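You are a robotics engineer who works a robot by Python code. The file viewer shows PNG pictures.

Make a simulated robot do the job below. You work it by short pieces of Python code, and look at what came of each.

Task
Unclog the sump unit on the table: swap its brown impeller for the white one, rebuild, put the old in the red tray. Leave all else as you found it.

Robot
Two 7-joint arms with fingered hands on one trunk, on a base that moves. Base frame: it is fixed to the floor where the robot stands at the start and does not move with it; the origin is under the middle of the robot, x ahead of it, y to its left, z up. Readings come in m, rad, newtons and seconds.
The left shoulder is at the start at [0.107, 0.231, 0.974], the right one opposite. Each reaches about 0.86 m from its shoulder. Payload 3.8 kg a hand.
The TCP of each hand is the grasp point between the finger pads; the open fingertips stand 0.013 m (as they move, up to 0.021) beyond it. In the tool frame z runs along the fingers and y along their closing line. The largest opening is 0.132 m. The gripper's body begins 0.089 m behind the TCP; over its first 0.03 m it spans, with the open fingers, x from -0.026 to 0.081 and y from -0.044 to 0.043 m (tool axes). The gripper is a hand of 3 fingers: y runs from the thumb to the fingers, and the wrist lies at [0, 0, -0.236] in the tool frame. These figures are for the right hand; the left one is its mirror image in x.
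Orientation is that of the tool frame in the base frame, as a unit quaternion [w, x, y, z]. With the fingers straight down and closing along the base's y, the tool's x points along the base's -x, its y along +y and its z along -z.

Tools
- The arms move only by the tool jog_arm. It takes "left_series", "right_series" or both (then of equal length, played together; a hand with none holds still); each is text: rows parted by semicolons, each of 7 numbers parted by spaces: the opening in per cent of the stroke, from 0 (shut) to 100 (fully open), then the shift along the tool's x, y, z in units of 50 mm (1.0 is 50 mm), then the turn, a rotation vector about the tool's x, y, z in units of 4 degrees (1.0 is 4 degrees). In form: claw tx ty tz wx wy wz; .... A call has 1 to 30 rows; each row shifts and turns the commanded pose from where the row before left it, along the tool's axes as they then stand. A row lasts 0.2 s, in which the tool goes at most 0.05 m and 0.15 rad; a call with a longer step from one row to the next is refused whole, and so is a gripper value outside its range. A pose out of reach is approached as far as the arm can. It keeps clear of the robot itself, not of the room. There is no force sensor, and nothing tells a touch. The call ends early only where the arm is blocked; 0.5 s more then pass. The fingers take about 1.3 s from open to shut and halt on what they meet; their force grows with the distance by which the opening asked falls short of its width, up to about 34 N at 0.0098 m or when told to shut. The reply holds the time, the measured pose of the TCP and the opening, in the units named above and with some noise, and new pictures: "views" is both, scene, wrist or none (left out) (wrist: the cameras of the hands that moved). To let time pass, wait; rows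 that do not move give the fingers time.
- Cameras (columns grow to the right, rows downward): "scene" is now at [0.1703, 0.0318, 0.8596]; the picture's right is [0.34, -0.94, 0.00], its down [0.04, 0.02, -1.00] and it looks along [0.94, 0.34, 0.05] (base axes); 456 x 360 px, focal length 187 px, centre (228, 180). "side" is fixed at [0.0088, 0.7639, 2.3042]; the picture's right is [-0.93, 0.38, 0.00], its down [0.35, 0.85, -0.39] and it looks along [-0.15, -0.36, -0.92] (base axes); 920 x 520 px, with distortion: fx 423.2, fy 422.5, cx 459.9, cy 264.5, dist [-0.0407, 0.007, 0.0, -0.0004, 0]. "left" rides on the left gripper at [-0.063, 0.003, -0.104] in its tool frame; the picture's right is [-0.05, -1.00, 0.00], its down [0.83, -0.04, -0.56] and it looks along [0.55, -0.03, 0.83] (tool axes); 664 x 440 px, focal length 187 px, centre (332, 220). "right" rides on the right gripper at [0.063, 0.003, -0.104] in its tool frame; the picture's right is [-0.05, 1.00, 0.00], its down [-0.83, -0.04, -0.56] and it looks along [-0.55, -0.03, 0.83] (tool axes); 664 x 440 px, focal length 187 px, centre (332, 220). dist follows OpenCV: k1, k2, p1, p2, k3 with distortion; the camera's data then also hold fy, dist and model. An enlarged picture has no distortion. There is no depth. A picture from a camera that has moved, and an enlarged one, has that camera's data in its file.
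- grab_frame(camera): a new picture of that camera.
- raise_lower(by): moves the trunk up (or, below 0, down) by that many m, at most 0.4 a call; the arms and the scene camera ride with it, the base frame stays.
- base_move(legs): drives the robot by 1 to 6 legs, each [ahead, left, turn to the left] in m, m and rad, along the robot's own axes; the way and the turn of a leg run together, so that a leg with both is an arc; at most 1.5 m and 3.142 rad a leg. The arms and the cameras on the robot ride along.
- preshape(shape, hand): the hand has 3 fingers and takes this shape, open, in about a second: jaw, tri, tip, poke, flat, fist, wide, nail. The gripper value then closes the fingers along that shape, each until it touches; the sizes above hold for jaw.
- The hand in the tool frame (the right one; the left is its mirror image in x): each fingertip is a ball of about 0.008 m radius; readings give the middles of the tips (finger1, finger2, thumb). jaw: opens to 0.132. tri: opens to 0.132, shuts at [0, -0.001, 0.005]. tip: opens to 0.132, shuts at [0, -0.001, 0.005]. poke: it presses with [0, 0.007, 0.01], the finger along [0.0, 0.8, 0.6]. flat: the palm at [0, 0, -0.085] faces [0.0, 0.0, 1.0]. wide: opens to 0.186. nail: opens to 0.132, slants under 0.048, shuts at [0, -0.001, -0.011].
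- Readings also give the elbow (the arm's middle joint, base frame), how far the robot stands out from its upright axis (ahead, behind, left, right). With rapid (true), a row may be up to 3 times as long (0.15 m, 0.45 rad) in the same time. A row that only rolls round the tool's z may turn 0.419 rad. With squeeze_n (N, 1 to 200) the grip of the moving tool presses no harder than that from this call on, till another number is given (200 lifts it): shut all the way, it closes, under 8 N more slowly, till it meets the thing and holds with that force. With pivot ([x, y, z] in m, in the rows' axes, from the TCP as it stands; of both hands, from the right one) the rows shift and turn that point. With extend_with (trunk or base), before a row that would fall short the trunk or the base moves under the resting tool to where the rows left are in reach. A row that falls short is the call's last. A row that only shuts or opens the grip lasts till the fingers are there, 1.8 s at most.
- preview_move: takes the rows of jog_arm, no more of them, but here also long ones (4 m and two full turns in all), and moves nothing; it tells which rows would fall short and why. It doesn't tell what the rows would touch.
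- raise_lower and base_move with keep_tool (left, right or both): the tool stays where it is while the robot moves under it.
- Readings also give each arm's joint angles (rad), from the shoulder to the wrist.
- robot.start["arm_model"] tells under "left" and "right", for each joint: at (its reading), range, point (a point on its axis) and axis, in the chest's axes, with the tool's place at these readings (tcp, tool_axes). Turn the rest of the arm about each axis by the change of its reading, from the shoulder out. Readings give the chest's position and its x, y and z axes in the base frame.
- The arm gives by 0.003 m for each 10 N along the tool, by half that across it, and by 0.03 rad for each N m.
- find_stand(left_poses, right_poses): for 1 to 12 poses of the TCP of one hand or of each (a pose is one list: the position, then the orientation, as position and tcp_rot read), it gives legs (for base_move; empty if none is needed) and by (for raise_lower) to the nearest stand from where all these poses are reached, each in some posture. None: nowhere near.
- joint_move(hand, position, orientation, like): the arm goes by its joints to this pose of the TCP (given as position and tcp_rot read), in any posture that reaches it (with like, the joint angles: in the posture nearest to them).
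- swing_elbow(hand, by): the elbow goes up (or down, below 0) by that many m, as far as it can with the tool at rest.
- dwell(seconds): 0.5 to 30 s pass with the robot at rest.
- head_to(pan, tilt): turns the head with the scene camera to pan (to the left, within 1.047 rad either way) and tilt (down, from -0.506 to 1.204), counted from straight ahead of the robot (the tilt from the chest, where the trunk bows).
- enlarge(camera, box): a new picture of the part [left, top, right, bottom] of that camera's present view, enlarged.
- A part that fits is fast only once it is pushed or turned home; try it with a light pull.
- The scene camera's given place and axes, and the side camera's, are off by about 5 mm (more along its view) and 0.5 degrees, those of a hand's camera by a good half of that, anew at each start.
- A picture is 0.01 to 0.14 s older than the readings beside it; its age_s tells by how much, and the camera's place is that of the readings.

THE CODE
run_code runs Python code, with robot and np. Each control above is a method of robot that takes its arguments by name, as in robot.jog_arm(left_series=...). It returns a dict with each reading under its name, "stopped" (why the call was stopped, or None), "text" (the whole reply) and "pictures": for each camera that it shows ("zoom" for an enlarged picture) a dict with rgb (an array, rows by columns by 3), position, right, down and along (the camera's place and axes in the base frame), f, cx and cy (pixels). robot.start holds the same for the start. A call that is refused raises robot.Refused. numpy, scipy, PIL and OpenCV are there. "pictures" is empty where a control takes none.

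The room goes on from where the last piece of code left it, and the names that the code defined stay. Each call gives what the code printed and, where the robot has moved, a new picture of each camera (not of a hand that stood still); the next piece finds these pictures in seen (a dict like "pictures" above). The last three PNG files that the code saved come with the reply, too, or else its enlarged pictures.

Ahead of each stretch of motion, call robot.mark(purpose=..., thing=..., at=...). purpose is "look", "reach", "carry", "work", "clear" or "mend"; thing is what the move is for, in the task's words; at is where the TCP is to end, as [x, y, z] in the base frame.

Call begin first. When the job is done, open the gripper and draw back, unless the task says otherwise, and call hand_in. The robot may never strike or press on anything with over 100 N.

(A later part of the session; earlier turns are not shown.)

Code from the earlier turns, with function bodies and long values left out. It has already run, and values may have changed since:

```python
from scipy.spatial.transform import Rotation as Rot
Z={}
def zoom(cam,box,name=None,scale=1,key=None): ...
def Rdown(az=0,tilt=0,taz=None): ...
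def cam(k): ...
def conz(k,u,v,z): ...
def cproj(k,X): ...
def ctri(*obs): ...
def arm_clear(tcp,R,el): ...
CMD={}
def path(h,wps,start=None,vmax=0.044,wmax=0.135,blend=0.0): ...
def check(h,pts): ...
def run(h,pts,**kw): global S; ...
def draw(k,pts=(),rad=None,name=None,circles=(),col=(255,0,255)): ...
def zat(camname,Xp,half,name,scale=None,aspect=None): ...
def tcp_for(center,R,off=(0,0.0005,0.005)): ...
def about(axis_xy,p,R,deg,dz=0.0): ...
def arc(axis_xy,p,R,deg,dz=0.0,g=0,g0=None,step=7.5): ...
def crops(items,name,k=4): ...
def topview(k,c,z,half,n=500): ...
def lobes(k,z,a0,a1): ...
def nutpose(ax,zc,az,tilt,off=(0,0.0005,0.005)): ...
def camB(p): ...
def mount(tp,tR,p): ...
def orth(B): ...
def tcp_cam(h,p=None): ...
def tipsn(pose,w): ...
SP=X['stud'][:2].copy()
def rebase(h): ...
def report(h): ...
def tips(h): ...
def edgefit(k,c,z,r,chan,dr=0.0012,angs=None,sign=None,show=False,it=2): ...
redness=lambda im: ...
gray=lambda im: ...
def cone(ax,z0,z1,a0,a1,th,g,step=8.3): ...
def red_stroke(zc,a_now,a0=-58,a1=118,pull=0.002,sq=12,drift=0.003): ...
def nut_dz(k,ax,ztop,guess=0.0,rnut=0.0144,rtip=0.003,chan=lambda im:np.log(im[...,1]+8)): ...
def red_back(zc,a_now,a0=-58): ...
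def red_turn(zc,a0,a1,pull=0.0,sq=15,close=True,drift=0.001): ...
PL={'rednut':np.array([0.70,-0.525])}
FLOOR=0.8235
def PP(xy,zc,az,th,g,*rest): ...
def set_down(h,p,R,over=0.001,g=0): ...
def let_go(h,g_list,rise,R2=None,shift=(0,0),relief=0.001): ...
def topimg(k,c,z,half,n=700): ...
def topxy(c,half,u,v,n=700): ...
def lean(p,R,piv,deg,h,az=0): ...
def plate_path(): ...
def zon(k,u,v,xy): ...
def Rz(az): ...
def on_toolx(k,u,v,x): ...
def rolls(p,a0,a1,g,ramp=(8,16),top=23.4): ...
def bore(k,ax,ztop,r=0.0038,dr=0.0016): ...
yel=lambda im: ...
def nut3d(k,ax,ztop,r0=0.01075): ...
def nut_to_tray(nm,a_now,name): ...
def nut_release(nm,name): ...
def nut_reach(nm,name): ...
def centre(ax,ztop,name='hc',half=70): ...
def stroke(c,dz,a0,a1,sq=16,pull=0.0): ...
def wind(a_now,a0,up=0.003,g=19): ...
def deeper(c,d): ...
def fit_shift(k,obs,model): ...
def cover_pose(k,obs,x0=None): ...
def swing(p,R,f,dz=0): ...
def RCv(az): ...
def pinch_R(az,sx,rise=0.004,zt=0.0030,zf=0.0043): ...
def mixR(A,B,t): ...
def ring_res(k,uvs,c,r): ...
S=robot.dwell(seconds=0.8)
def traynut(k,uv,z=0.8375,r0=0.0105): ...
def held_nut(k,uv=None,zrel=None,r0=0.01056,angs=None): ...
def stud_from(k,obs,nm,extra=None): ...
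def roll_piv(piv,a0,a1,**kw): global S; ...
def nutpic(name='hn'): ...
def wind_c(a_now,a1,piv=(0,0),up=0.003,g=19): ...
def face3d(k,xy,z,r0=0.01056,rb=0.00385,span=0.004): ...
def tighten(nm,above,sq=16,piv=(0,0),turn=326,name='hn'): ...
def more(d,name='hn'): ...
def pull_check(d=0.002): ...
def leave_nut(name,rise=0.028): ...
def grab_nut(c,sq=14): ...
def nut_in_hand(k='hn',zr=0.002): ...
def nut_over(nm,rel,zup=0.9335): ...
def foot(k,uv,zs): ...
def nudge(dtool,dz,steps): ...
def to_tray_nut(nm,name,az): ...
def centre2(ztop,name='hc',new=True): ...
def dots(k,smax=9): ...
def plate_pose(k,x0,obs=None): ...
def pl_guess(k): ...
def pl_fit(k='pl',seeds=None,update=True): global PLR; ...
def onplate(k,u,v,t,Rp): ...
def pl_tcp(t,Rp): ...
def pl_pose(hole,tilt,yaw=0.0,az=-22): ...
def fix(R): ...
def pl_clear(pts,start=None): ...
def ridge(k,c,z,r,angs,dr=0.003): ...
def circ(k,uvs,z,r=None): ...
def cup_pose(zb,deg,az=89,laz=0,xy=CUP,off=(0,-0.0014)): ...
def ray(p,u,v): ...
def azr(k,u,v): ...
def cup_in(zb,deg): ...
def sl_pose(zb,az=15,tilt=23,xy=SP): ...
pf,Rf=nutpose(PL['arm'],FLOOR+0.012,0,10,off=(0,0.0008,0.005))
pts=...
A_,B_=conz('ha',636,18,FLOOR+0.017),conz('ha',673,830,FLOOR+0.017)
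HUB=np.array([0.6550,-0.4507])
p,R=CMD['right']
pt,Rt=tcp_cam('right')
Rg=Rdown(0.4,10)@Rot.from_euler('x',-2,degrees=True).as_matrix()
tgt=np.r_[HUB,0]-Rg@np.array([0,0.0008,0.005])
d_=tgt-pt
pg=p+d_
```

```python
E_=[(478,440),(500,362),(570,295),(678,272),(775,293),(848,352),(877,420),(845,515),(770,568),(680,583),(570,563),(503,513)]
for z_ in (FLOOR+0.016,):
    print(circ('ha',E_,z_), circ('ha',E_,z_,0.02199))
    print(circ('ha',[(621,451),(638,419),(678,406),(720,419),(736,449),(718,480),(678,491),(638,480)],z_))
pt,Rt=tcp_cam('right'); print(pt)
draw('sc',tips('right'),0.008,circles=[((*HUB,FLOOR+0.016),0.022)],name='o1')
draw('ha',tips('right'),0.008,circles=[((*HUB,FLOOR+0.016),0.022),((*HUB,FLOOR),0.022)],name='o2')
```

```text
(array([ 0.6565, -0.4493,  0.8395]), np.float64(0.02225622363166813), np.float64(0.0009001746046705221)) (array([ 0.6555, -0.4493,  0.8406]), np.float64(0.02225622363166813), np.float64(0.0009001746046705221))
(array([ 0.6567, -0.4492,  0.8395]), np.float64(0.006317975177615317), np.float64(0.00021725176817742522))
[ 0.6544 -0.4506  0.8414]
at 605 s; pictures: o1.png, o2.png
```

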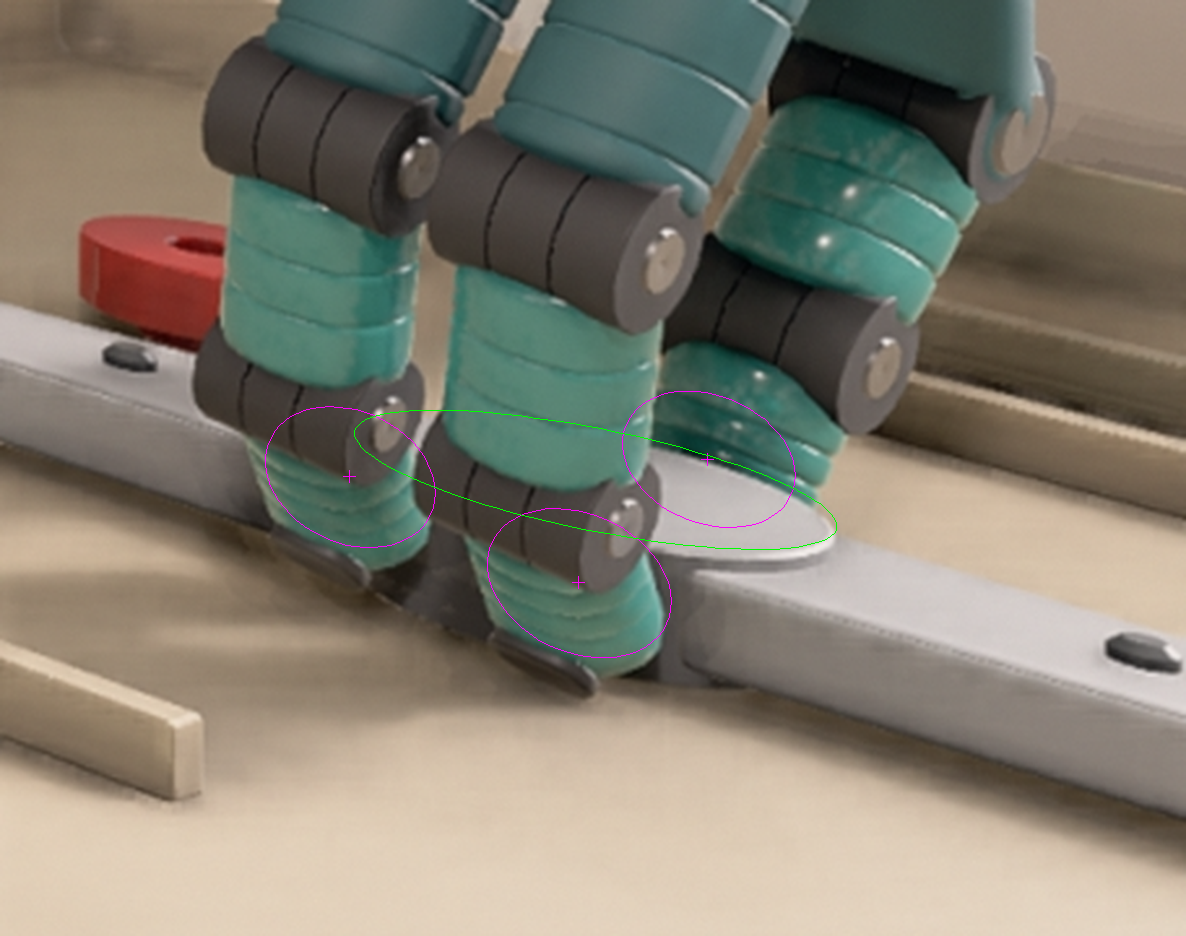

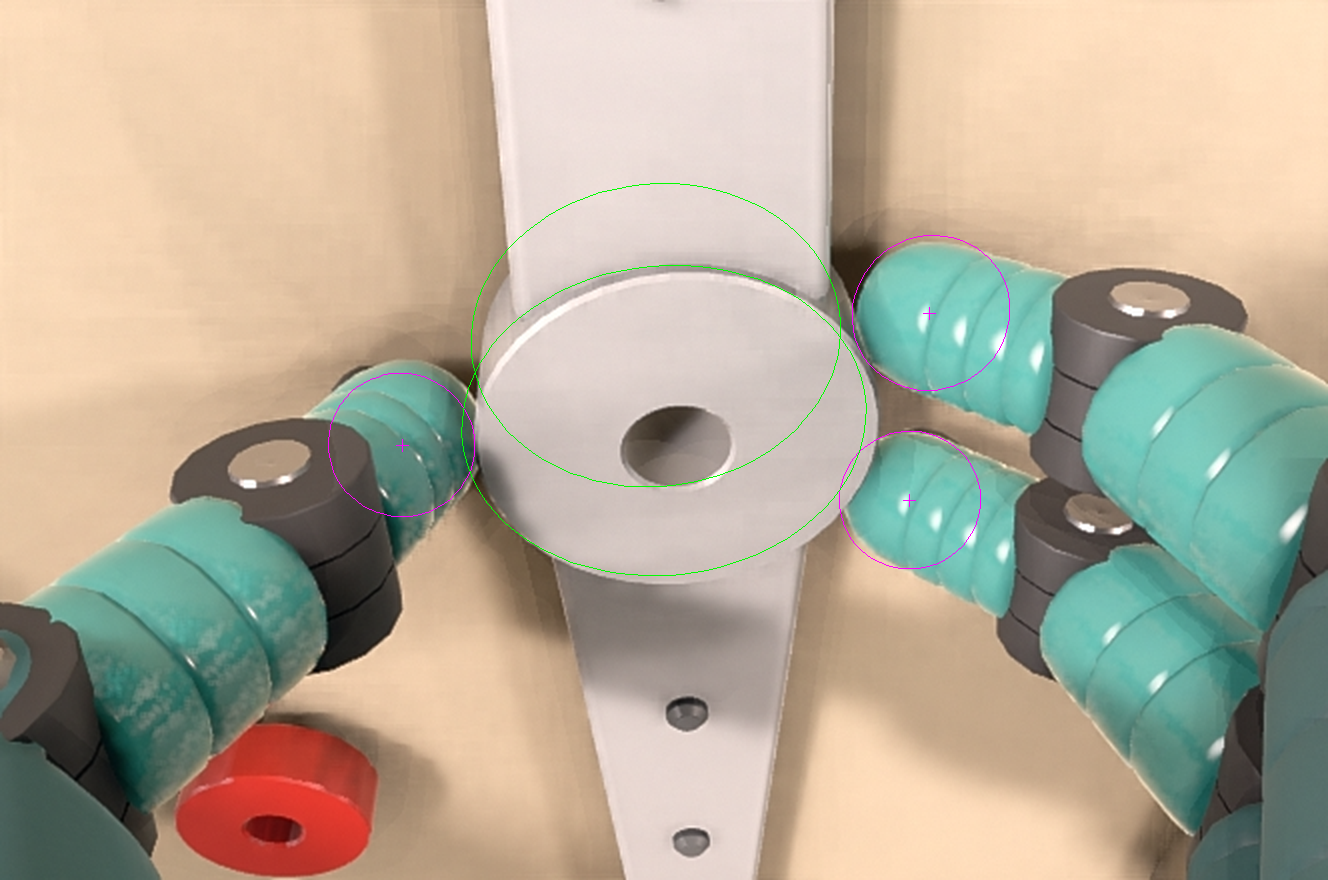

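```python
pt,Rt=tcp_cam('right'); ARM_R=Rt.T.copy(); ARM_T=Rt.T@(np.array([0.6556,-0.4493,0.8406])-pt)   # world axes and hub top in the tool
robot.mark(purpose="carry",thing="spray arm of the sump unit",at=[0.774,0.030,0.963])
p,R=CMD['right']
run('right',[(p+[0,0,0.005],R,0),(p+[0,0,0.013],R,0),(p+[0,0.002,0.024],R,0)])
zat('right',[*HUB,FLOOR+0.038],110,'ha2'); zoom('scene',[320,215,456,322],'sc',2.6)
```

```text
right t 605.8 tcp [ 0.6555 -0.4474  0.8628] tcp-cmd mm [-0.4  0.4  0.2] rot deg [ 0.26  0.05 -0.37] w 0.0366 stopped None
   tips [[0.0123, 0.0267, 0.0053], [-0.0112, 0.0253, 0.0054], [-0.0013, -0.0265, 0.0039]] elbow [0.338, -0.4038, 1.1919] clear 0.157 q [1.391, 1.958, -1.384, 1.567, 1.984, -1.028, -1.691] chest [0.2513, 0.1401, 1.1026]
at 606 s; pictures: scene, right, side, ha2.png, sc.png
```

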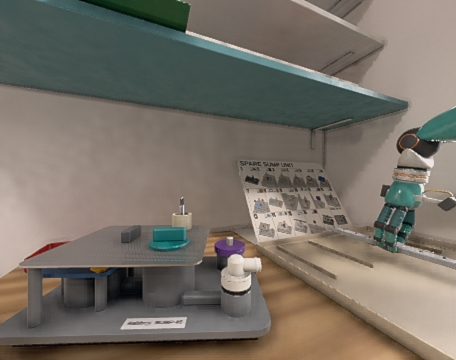

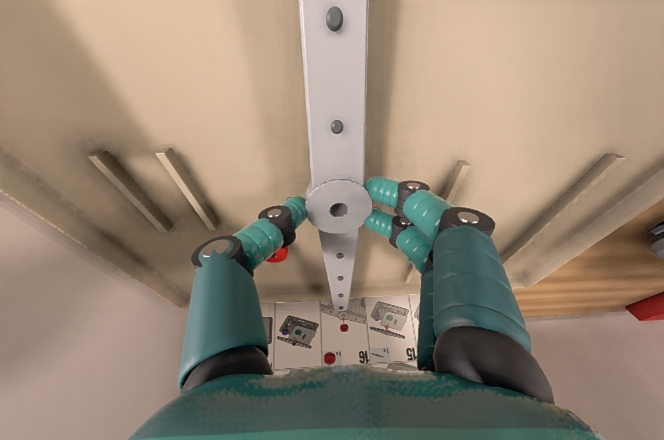

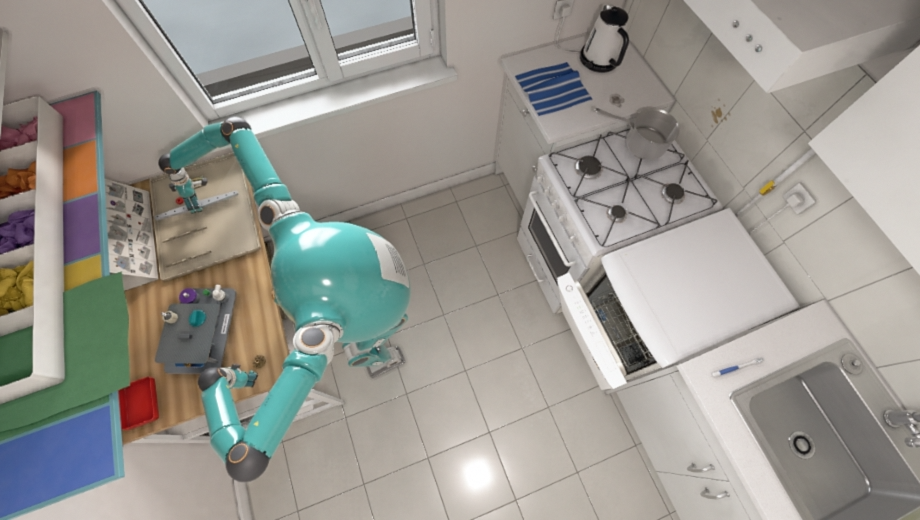

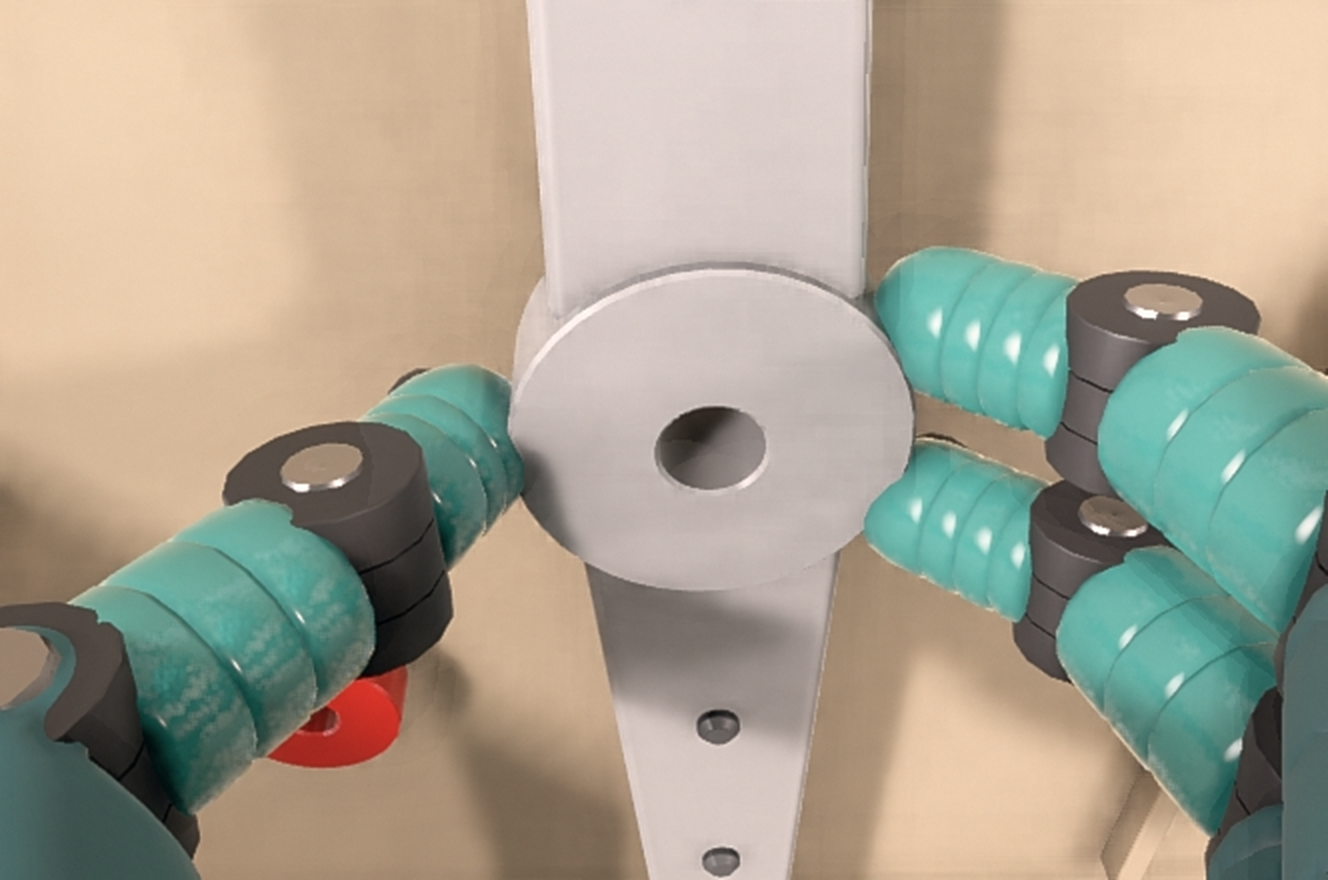

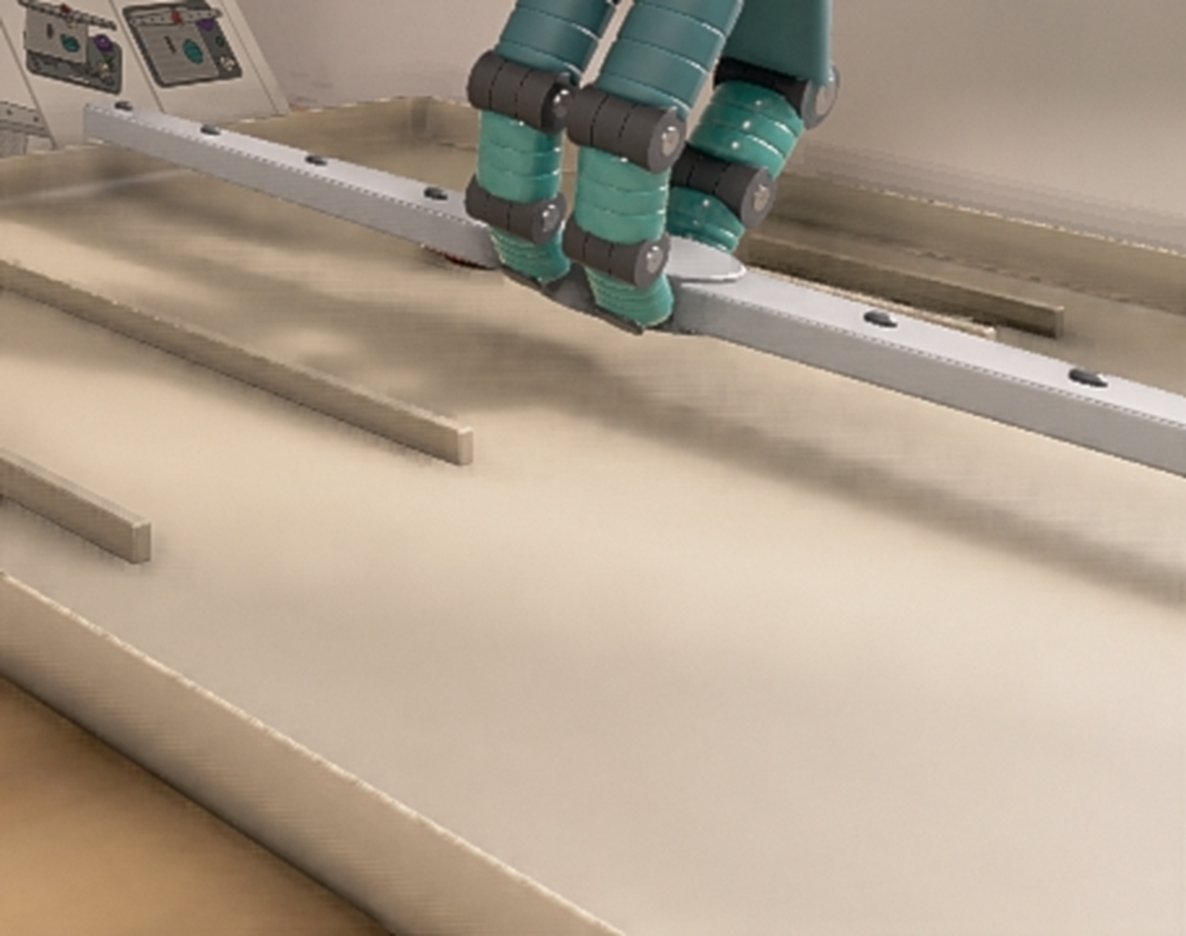

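```python
pt,Rt=tcp_cam('right')
E_=[(510,425),(535,350),(605,288),(712,264),(810,288),(880,345),(914,415),(885,505),(805,574),(715,590),(605,570),(540,518)]
c_,r_,e_=circ('ha2',E_,0.8625,0.0220); print(c_,r_,e_); cb_=circ('ha2',[(655,452),(672,419),(713,405),(752,418),(769,448),(752,479),(712,492),(671,481)],c_[2]); print(cb_)
print('hub top in tool',Rt.T@(c_-pt),ARM_T)
ARM_T=Rt.T@(np.r_[cb_[0][:2],c_[2]]-pt); ARM_B=ARM_T+ARM_R@np.array([0,0,-0.016])
def arm_pose(zb,az,ln,xy=SP,piv=0.0):
    "hub bottom centre at (xy,zb), bar heading az, leaning ln deg (near end down)"
    A=Rot.from_rotvec(np.array([np.sin(np.radians(az)),-np.cos(np.radians(az)),0])*np.radians(ln)).as_matrix()@Rot.from_euler('z',az-0.4,degrees=True).as_matrix()
    R=A@ARM_R.T; return np.r_[xy[:2],zb]-R@ARM_B,R
def arm_ends(p,R):
    u=R@ARM_R@np.array([1,0.007,0]); c=p+R@ARM_B; return c-0.167*u,c+0.167*u
p,R=CMD['right']
wps=[(*arm_pose(0.885,0.5,1,[0.655,-0.41]),0),(*arm_pose(0.955,3,4,[0.658,-0.26]),0),(*arm_pose(0.990,9,8,[0.69,-0.11]),0),(*arm_pose(0.987,14,9.5,SP[:2]+np.array([-0.022,-0.028])),0),(*arm_pose(0.9835,15,9.5),0,0.012)]
pts=path('right',wps); check('right',pts)
for q_ in pts: print(np.round(q_[0],3),*np.round(arm_ends(*q_[:2]),3))
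```

```text
[ 0.6547 -0.4459  0.8639] 0.02233060501113947 0.0012568254942936612
(array([ 0.6548, -0.4458,  0.8639]), np.float64(0.006109578465997829), np.float64(0.00017774291952564296))
hub top in tool [ 0.0006  0.0016 -0.0012] [-0.0011  0.0013  0.0011]
rows 16 shelf clearance 0.012 at row 15 ik err 0.0000 q [ 1.9   1.07 -1.06  1.83  1.5  -1.54 -0.63] elbow [ 0.572 -0.262  1.157]
[ 0.656 -0.43   0.881] [ 0.488 -0.43   0.865] [ 0.822 -0.426  0.868]
[ 0.655 -0.412  0.9  ] [ 0.488 -0.411  0.882] [ 0.822 -0.409  0.888]
[ 0.656 -0.374  0.917] [ 0.489 -0.376  0.897] [ 0.823 -0.369  0.908]
[ 0.657 -0.337  0.935] [ 0.49  -0.34   0.913] [ 0.823 -0.33   0.927]
[ 0.657 -0.299  0.952] [ 0.491 -0.304  0.928] [ 0.824 -0.291  0.947]
[ 0.658 -0.262  0.97 ] [ 0.492 -0.269  0.943] [ 0.824 -0.251  0.967]
[ 0.665 -0.224  0.979] [ 0.5   -0.236  0.949] [ 0.832 -0.209  0.978]
[ 0.673 -0.187  0.987] [ 0.509 -0.202  0.955] [ 0.839 -0.168  0.99 ]
[ 0.681 -0.149  0.996] [ 0.518 -0.169  0.961] [ 0.846 -0.126  1.002]
[ 0.689 -0.112  1.005] [ 0.527 -0.136  0.967] [ 0.853 -0.084  1.013]
[ 0.71  -0.074  1.004] [ 0.548 -0.103  0.964] [ 0.873 -0.042  1.014]
[ 0.73  -0.036  1.003] [ 0.57  -0.07   0.962] [0.893 0.001 1.014]
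[0.751 0.002 1.002] [ 0.592 -0.036  0.959] [0.912 0.043 1.015]
[0.758 0.011 1.001] [ 0.6   -0.028  0.958] [0.919 0.054 1.013]
[0.766 0.02  0.999] [ 0.608 -0.019  0.957] [0.926 0.064 1.012]
[0.773 0.03  0.998] [ 0.615 -0.011  0.956] [0.933 0.074 1.011]
at 606 s; pictures: none, as the robot has not moved
```

```python
ARM_T=np.array([-0.0002,0.0015,0.0]); ARM_B=ARM_T+ARM_R@np.array([0,0,-0.016])
wps=[(*arm_pose(0.885,0.5,1,[0.655,-0.41]),0,0.03),(*arm_pose(0.955,3,4,[0.658,-0.26]),0),(*arm_pose(0.990,9,8,[0.69,-0.11]),0),(*arm_pose(0.987,14,9.5,SP[:2]+np.array([-0.022,-0.028])),0,0.04),(*arm_pose(0.9830,15,9.5),0,0.014)]
pts=path('right',wps); check('right',pts); run('right',pts)
zat('right',[*SP[:2],0.99],100,'ha2'); zat('scene',[*SP[:2],0.975],35,'sc')
```

```text
rows 17 shelf clearance 0.012 at row 16 ik err 0.0000 q [ 1.9   1.07 -1.06  1.83  1.5  -1.54 -0.63] elbow [ 0.572 -0.262  1.157]
right t 609.6 tcp [0.773  0.0287 1.0002] tcp-cmd mm [ 1.  -0.7  1.5] rot deg [ 0.18 -0.1  -0.41] w 0.0368 stopped None
   tips [[0.0123, 0.0267, 0.0053], [-0.0112, 0.0253, 0.0054], [-0.0013, -0.0265, 0.0039]] elbow [0.5653, -0.2679, 1.1693] clear 0.011 q [1.944, 1.093, -1.136, 1.836, 1.522, -1.491, -0.623] chest [0.2508, 0.139, 1.1045]
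at 610 s; pictures: scene, right, side, ha2.png, sc.png
```

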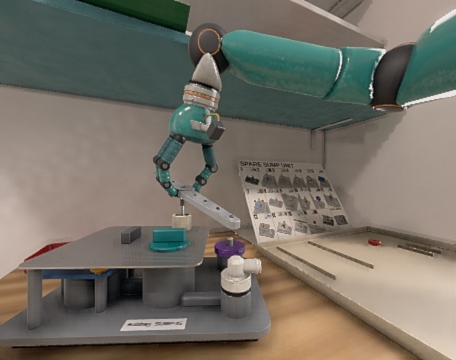

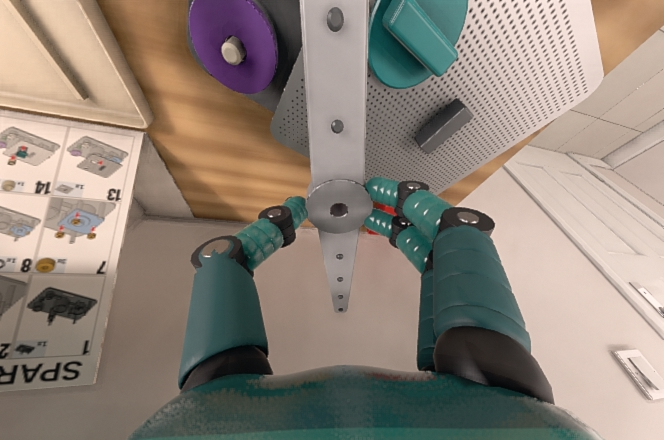

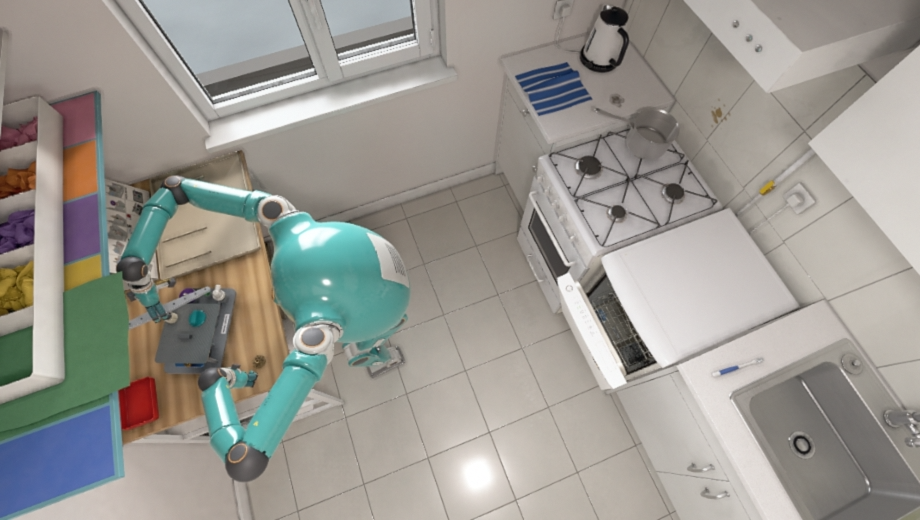

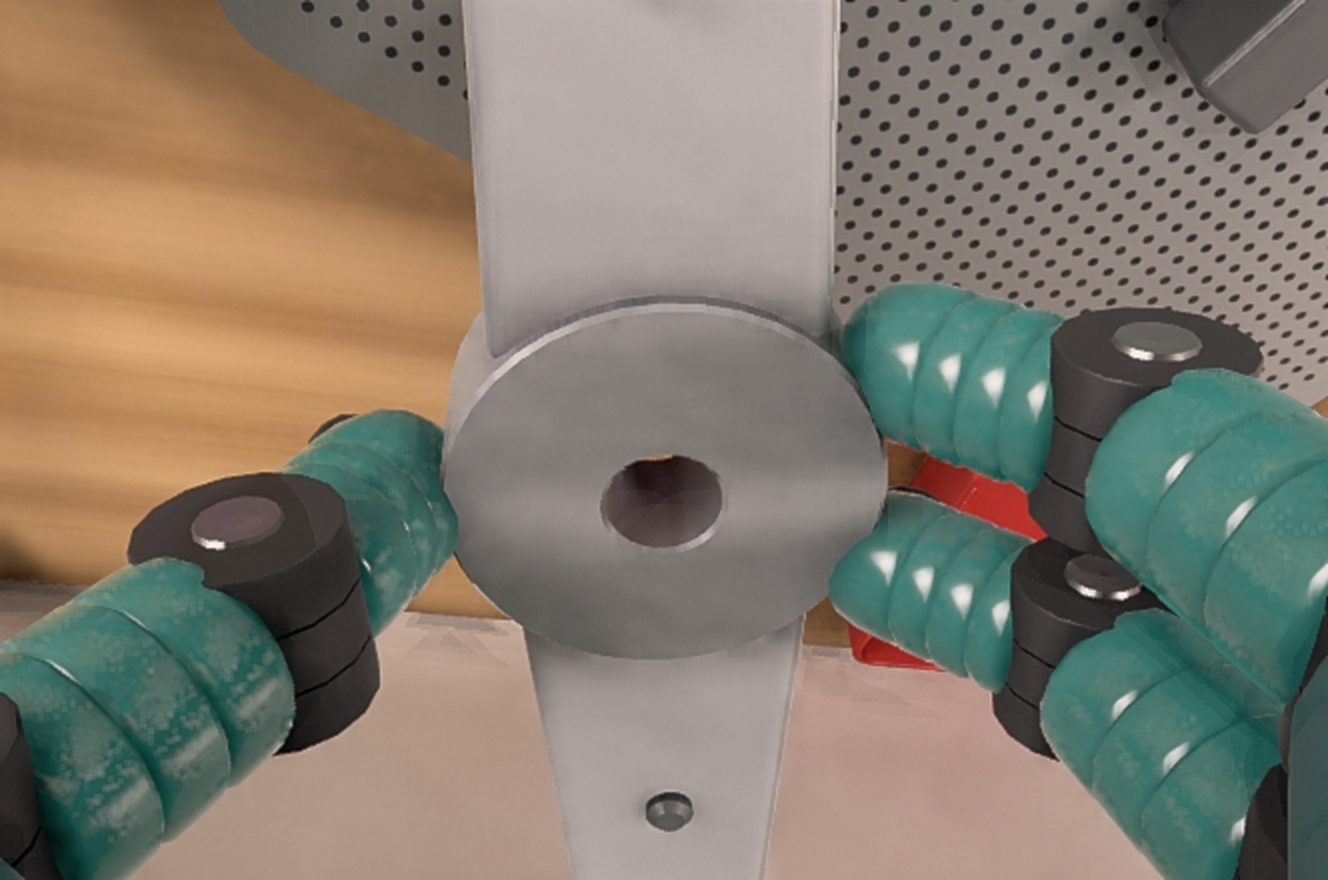

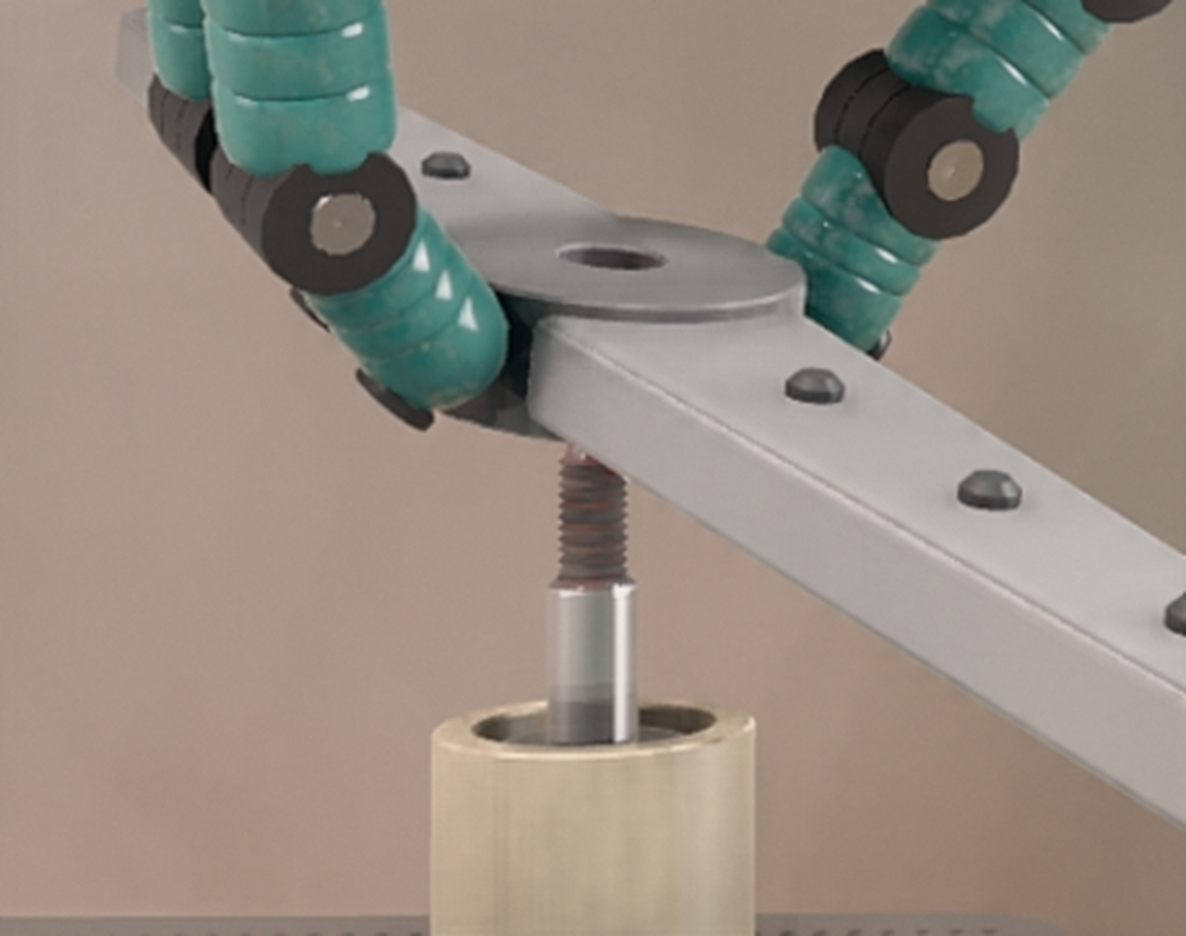

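```python
pt,Rt=tcp_cam('right')
print('tri',ctri(('sc',613,257),('ha2',662,501)))
top=pt+Rt@ARM_T; up=Rt@ARM_R@np.array([0,0,1.]); print('model top',top,'bottom',top-0.016*up,'axis',up)
print('scene: top',zon('sc',613,257,top[:2]),'stud',zon('sc',594,585,SP[:2]), 'stud top z',zon('sc',594,443,SP[:2])[2])
o_=cam('sc')['position']; D_=np.linalg.norm(SP[:2]-o_[:2]); lv=np.array([-np.sin(azr('sc',594,585)),np.cos(azr('sc',594,585))])
print('top lateral mm',(azr('sc',613,257)-azr('sc',594,585))*D_*1e3,'bottom lateral',(azr('sc',613,257)-azr('sc',594,585))*D_*1e3-16*up[:2]@lv, lv)
print('hand top proj',cproj('ha2',top))
A_,B_=ctri(('sc',990,480),('right_w',335,19)) if False else None,None
```

```text
tri (array([0.7726, 0.0299, 0.9999]), array([0.0002, 0.0002]))
model top [0.7728 0.0301 1.0003] bottom [0.7754 0.0309 0.9845] axis [-0.1615 -0.0446  0.9859]
scene: top [0.7727 0.0297 0.9998] stud [0.7743 0.0315 0.9623] stud top z 0.9785158946541783
top lateral mm -2.065063842157395 bottom lateral -0.894655352837253 [0.1811 0.9835]
hand top proj [661.9826 504.2926]
at 610 s; pictures: none, as the robot has not moved
```

```python
XY=SP[:2]+np.array([-0.0004,0.0007])
pts=[(*arm_pose(zb,15,ln,XY),0) for zb,ln in [(0.979,9),(0.9745,7.7),(0.970,6.2),(0.9655,4.6),(0.961,3.1),(0.9565,1.8)]]
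check('right',pts); run('right',pts)
zat('right',[*SP[:2],0.972],100,'ha2'); zat('scene',[*SP[:2],0.965],35,'sc')
```

```text
rows 6 shelf clearance 0.008 at row 3 ik err 0.0001 q [ 1.93  1.01 -1.17  1.7   1.59 -1.54 -0.69] elbow [ 0.581 -0.246  1.16 ]
right t 611.2 tcp [0.7742 0.029  0.9744] tcp-cmd mm [ 0.6 -1.6  2. ] rot deg [-0.05 -0.21 -0.43] w 0.0335 stopped None
   tips [[0.0114, 0.0235, 0.0058], [-0.0123, 0.021, 0.0034], [-0.0002, -0.0245, 0.0026]] elbow [0.5796, -0.2451, 1.1607] clear 0.009 q [1.93, 1.018, -1.164, 1.709, 1.583, -1.546, -0.688] chest [0.251, 0.1392, 1.1045]
at 611 s; pictures: scene, right, side, ha2.png, sc.png
```

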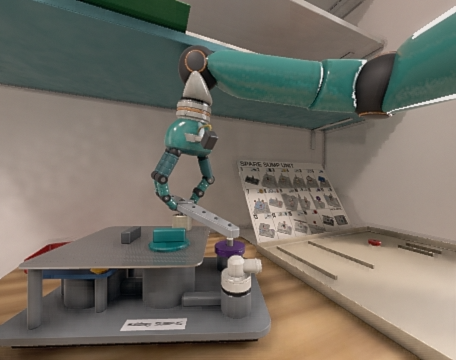

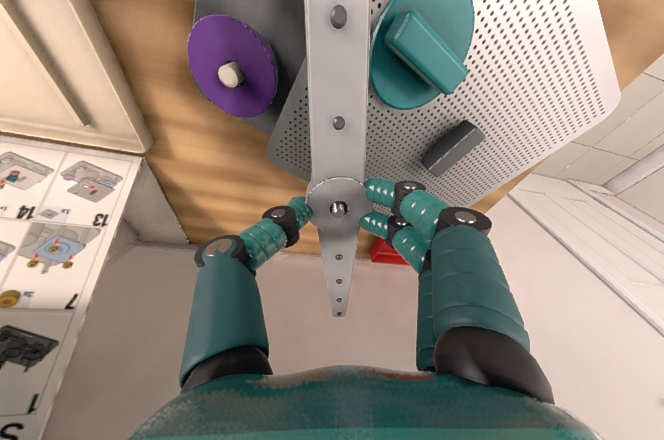

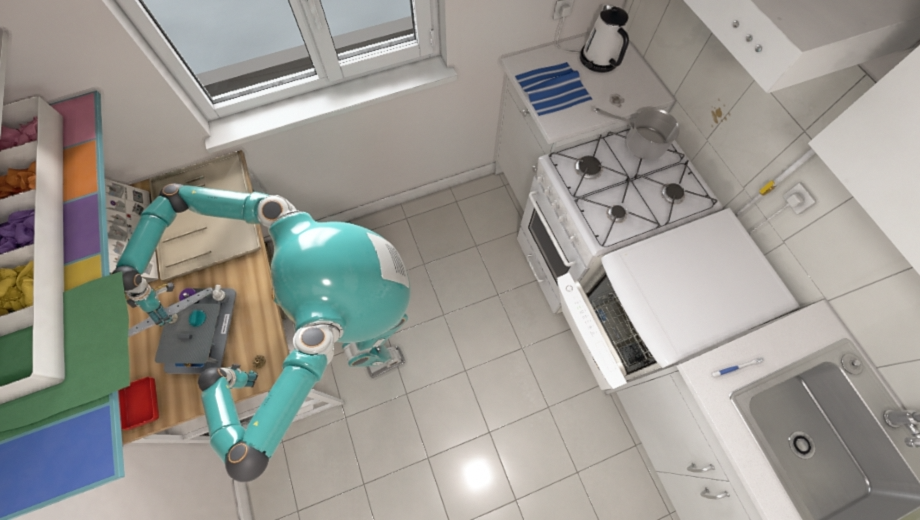

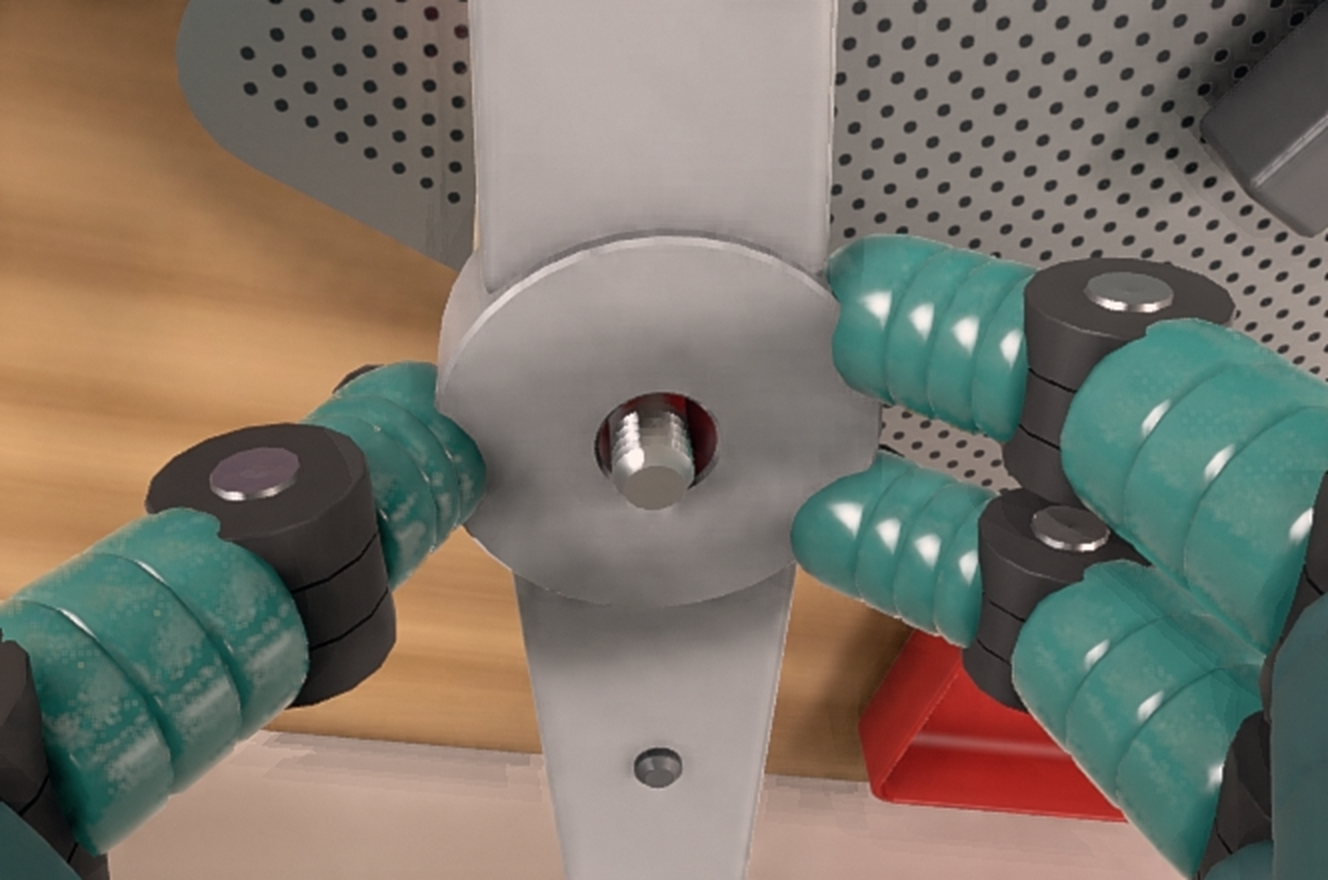

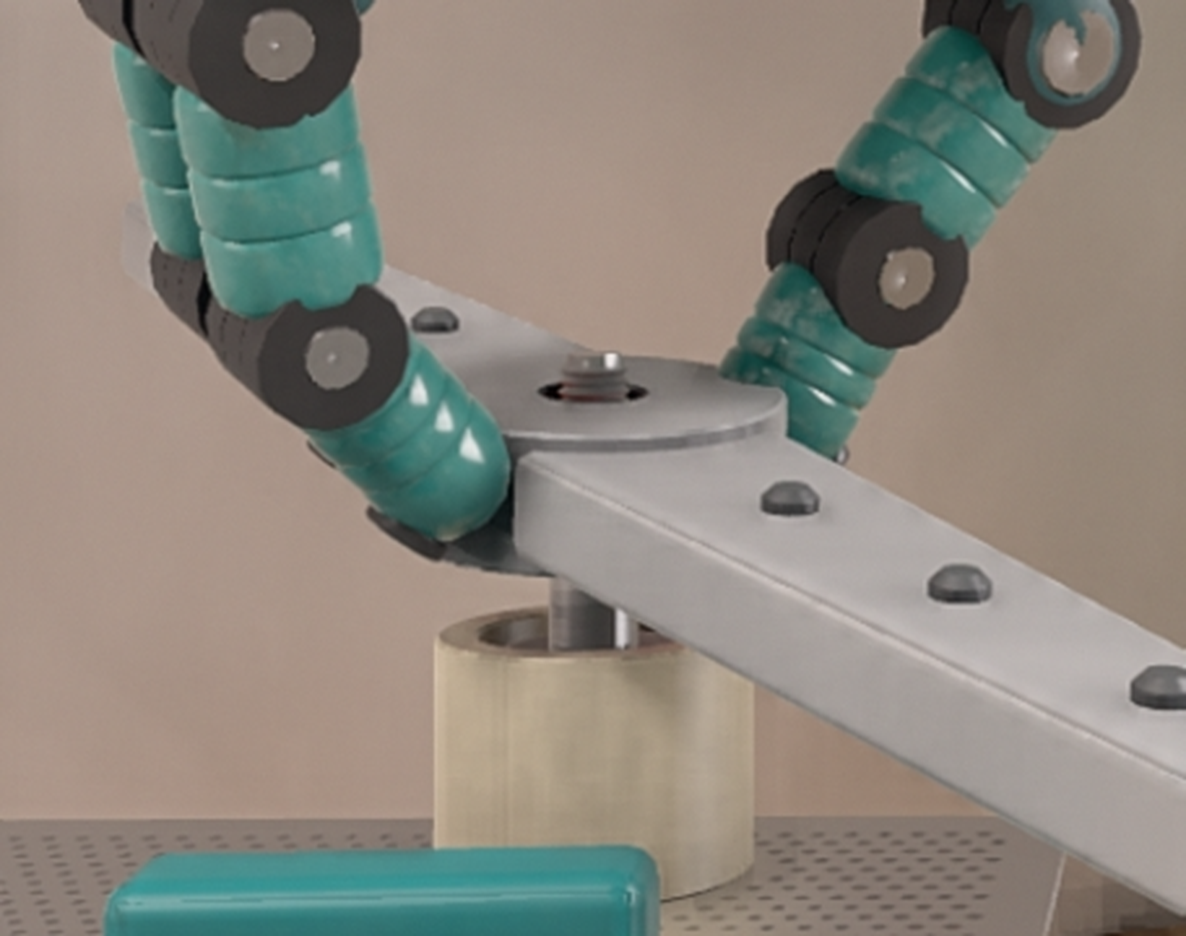

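```python
Z['rw']=dict(seen['right'],cam='right')
n1=ctri(('sc',960,573),('rw',339.5,16.5))[0]; n2=ctri(('sc',436,313),('ha2',658,771))[0]; d=n2-n1
print(n1,n2,'slope',np.degrees(np.arcsin(d[2]/np.linalg.norm(d))),'az',np.degrees(np.arctan2(d[1],d[0])))
print('hub top z',zon('sc',594,392,SP[:2])[2],'sleeve top',zon('sc',753,630,SP[:2])[2],'stud',zon('sc',594,355,SP[:2])[2])
print(ctri(('sc',594,392),('ha2',656,441)), tcp_cam('right')[0])
```

```text
[0.6907 0.0124 0.9644] [0.8225 0.0424 0.9792] slope 6.221926455370412 az 12.82686280239439
hub top z 0.973767554951394 sleeve top 0.9456141262607131 stud 0.9780487292223431
(array([0.7735, 0.0311, 0.9735]), array([0.0007, 0.0007])) [0.7742 0.029  0.9744]
at 611 s; pictures: none, as the robot has not moved
```

```python
XY=SP[:2]+np.array([-0.0002,0.0007])
seq=[(0.9535,16,0.2),(0.951,20,-1.3),(0.949,26,-2.6),(0.9478,33,-3.6),(0.947,40.5,-4.1),(0.9465,48,-4.3),(0.946,55.5,-4.4),(0.9455,62.5,-4.4),(0.945,68,-4.4),(0.9438,70.6,-4.4)]
pts=[(*arm_pose(zb,az,ln,XY),0) for zb,az,ln in seq]
cl=check('right',pts)
for q_ in pts: print(np.round(q_[0],4), round(arm_clear(q_[0]+[0.0006,-0.001,0.002],q_[1],S['right_elbow']),4))
```

```text
rows 10 shelf clearance 0.011 at row 0 ik err 0.0002 q [ 1.9   0.92 -1.14  1.49  1.7  -1.64 -1.79] elbow [ 0.594 -0.224  1.146]
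[0.7743 0.0307 0.9694] 0.0095
[0.7748 0.0309 0.9669] 0.0109
[0.7752 0.0311 0.9649] 0.0122
[0.7756 0.0314 0.9637] 0.0129
[0.7758 0.0317 0.9629] 0.0135
[0.7759 0.032  0.9624] 0.0139
[0.7759 0.0322 0.9619] 0.0144
[0.7759 0.0325 0.9614] 0.0149
[0.7759 0.0326 0.9609] 0.0154
[0.7759 0.0327 0.9597] 0.0166
at 611 s; pictures: none, as the robot has not moved
```

```python
run('right',pts)
zat('right',[*SP[:2],0.962],100,'ha2'); zat('scene',[*SP[:2],0.955],35,'sc')
```

```text
right t 613.5 tcp [0.7775 0.0322 0.9629] tcp-cmd mm [ 1.6 -0.6  3.3] rot deg [ 0.15 -0.04 -0.36] w 0.0323 stopped None
   tips [[0.0114, 0.0235, 0.0058], [-0.0123, 0.021, 0.0034], [-0.0003, -0.0215, 0.0035]] elbow [0.5923, -0.223, 1.1494] clear 0.015 q [1.918, 0.935, -1.152, 1.491, 1.716, -1.639, -1.789] chest [0.2516, 0.1411, 1.1036]
at 614 s; pictures: scene, right, side, ha2.png, sc.png
```

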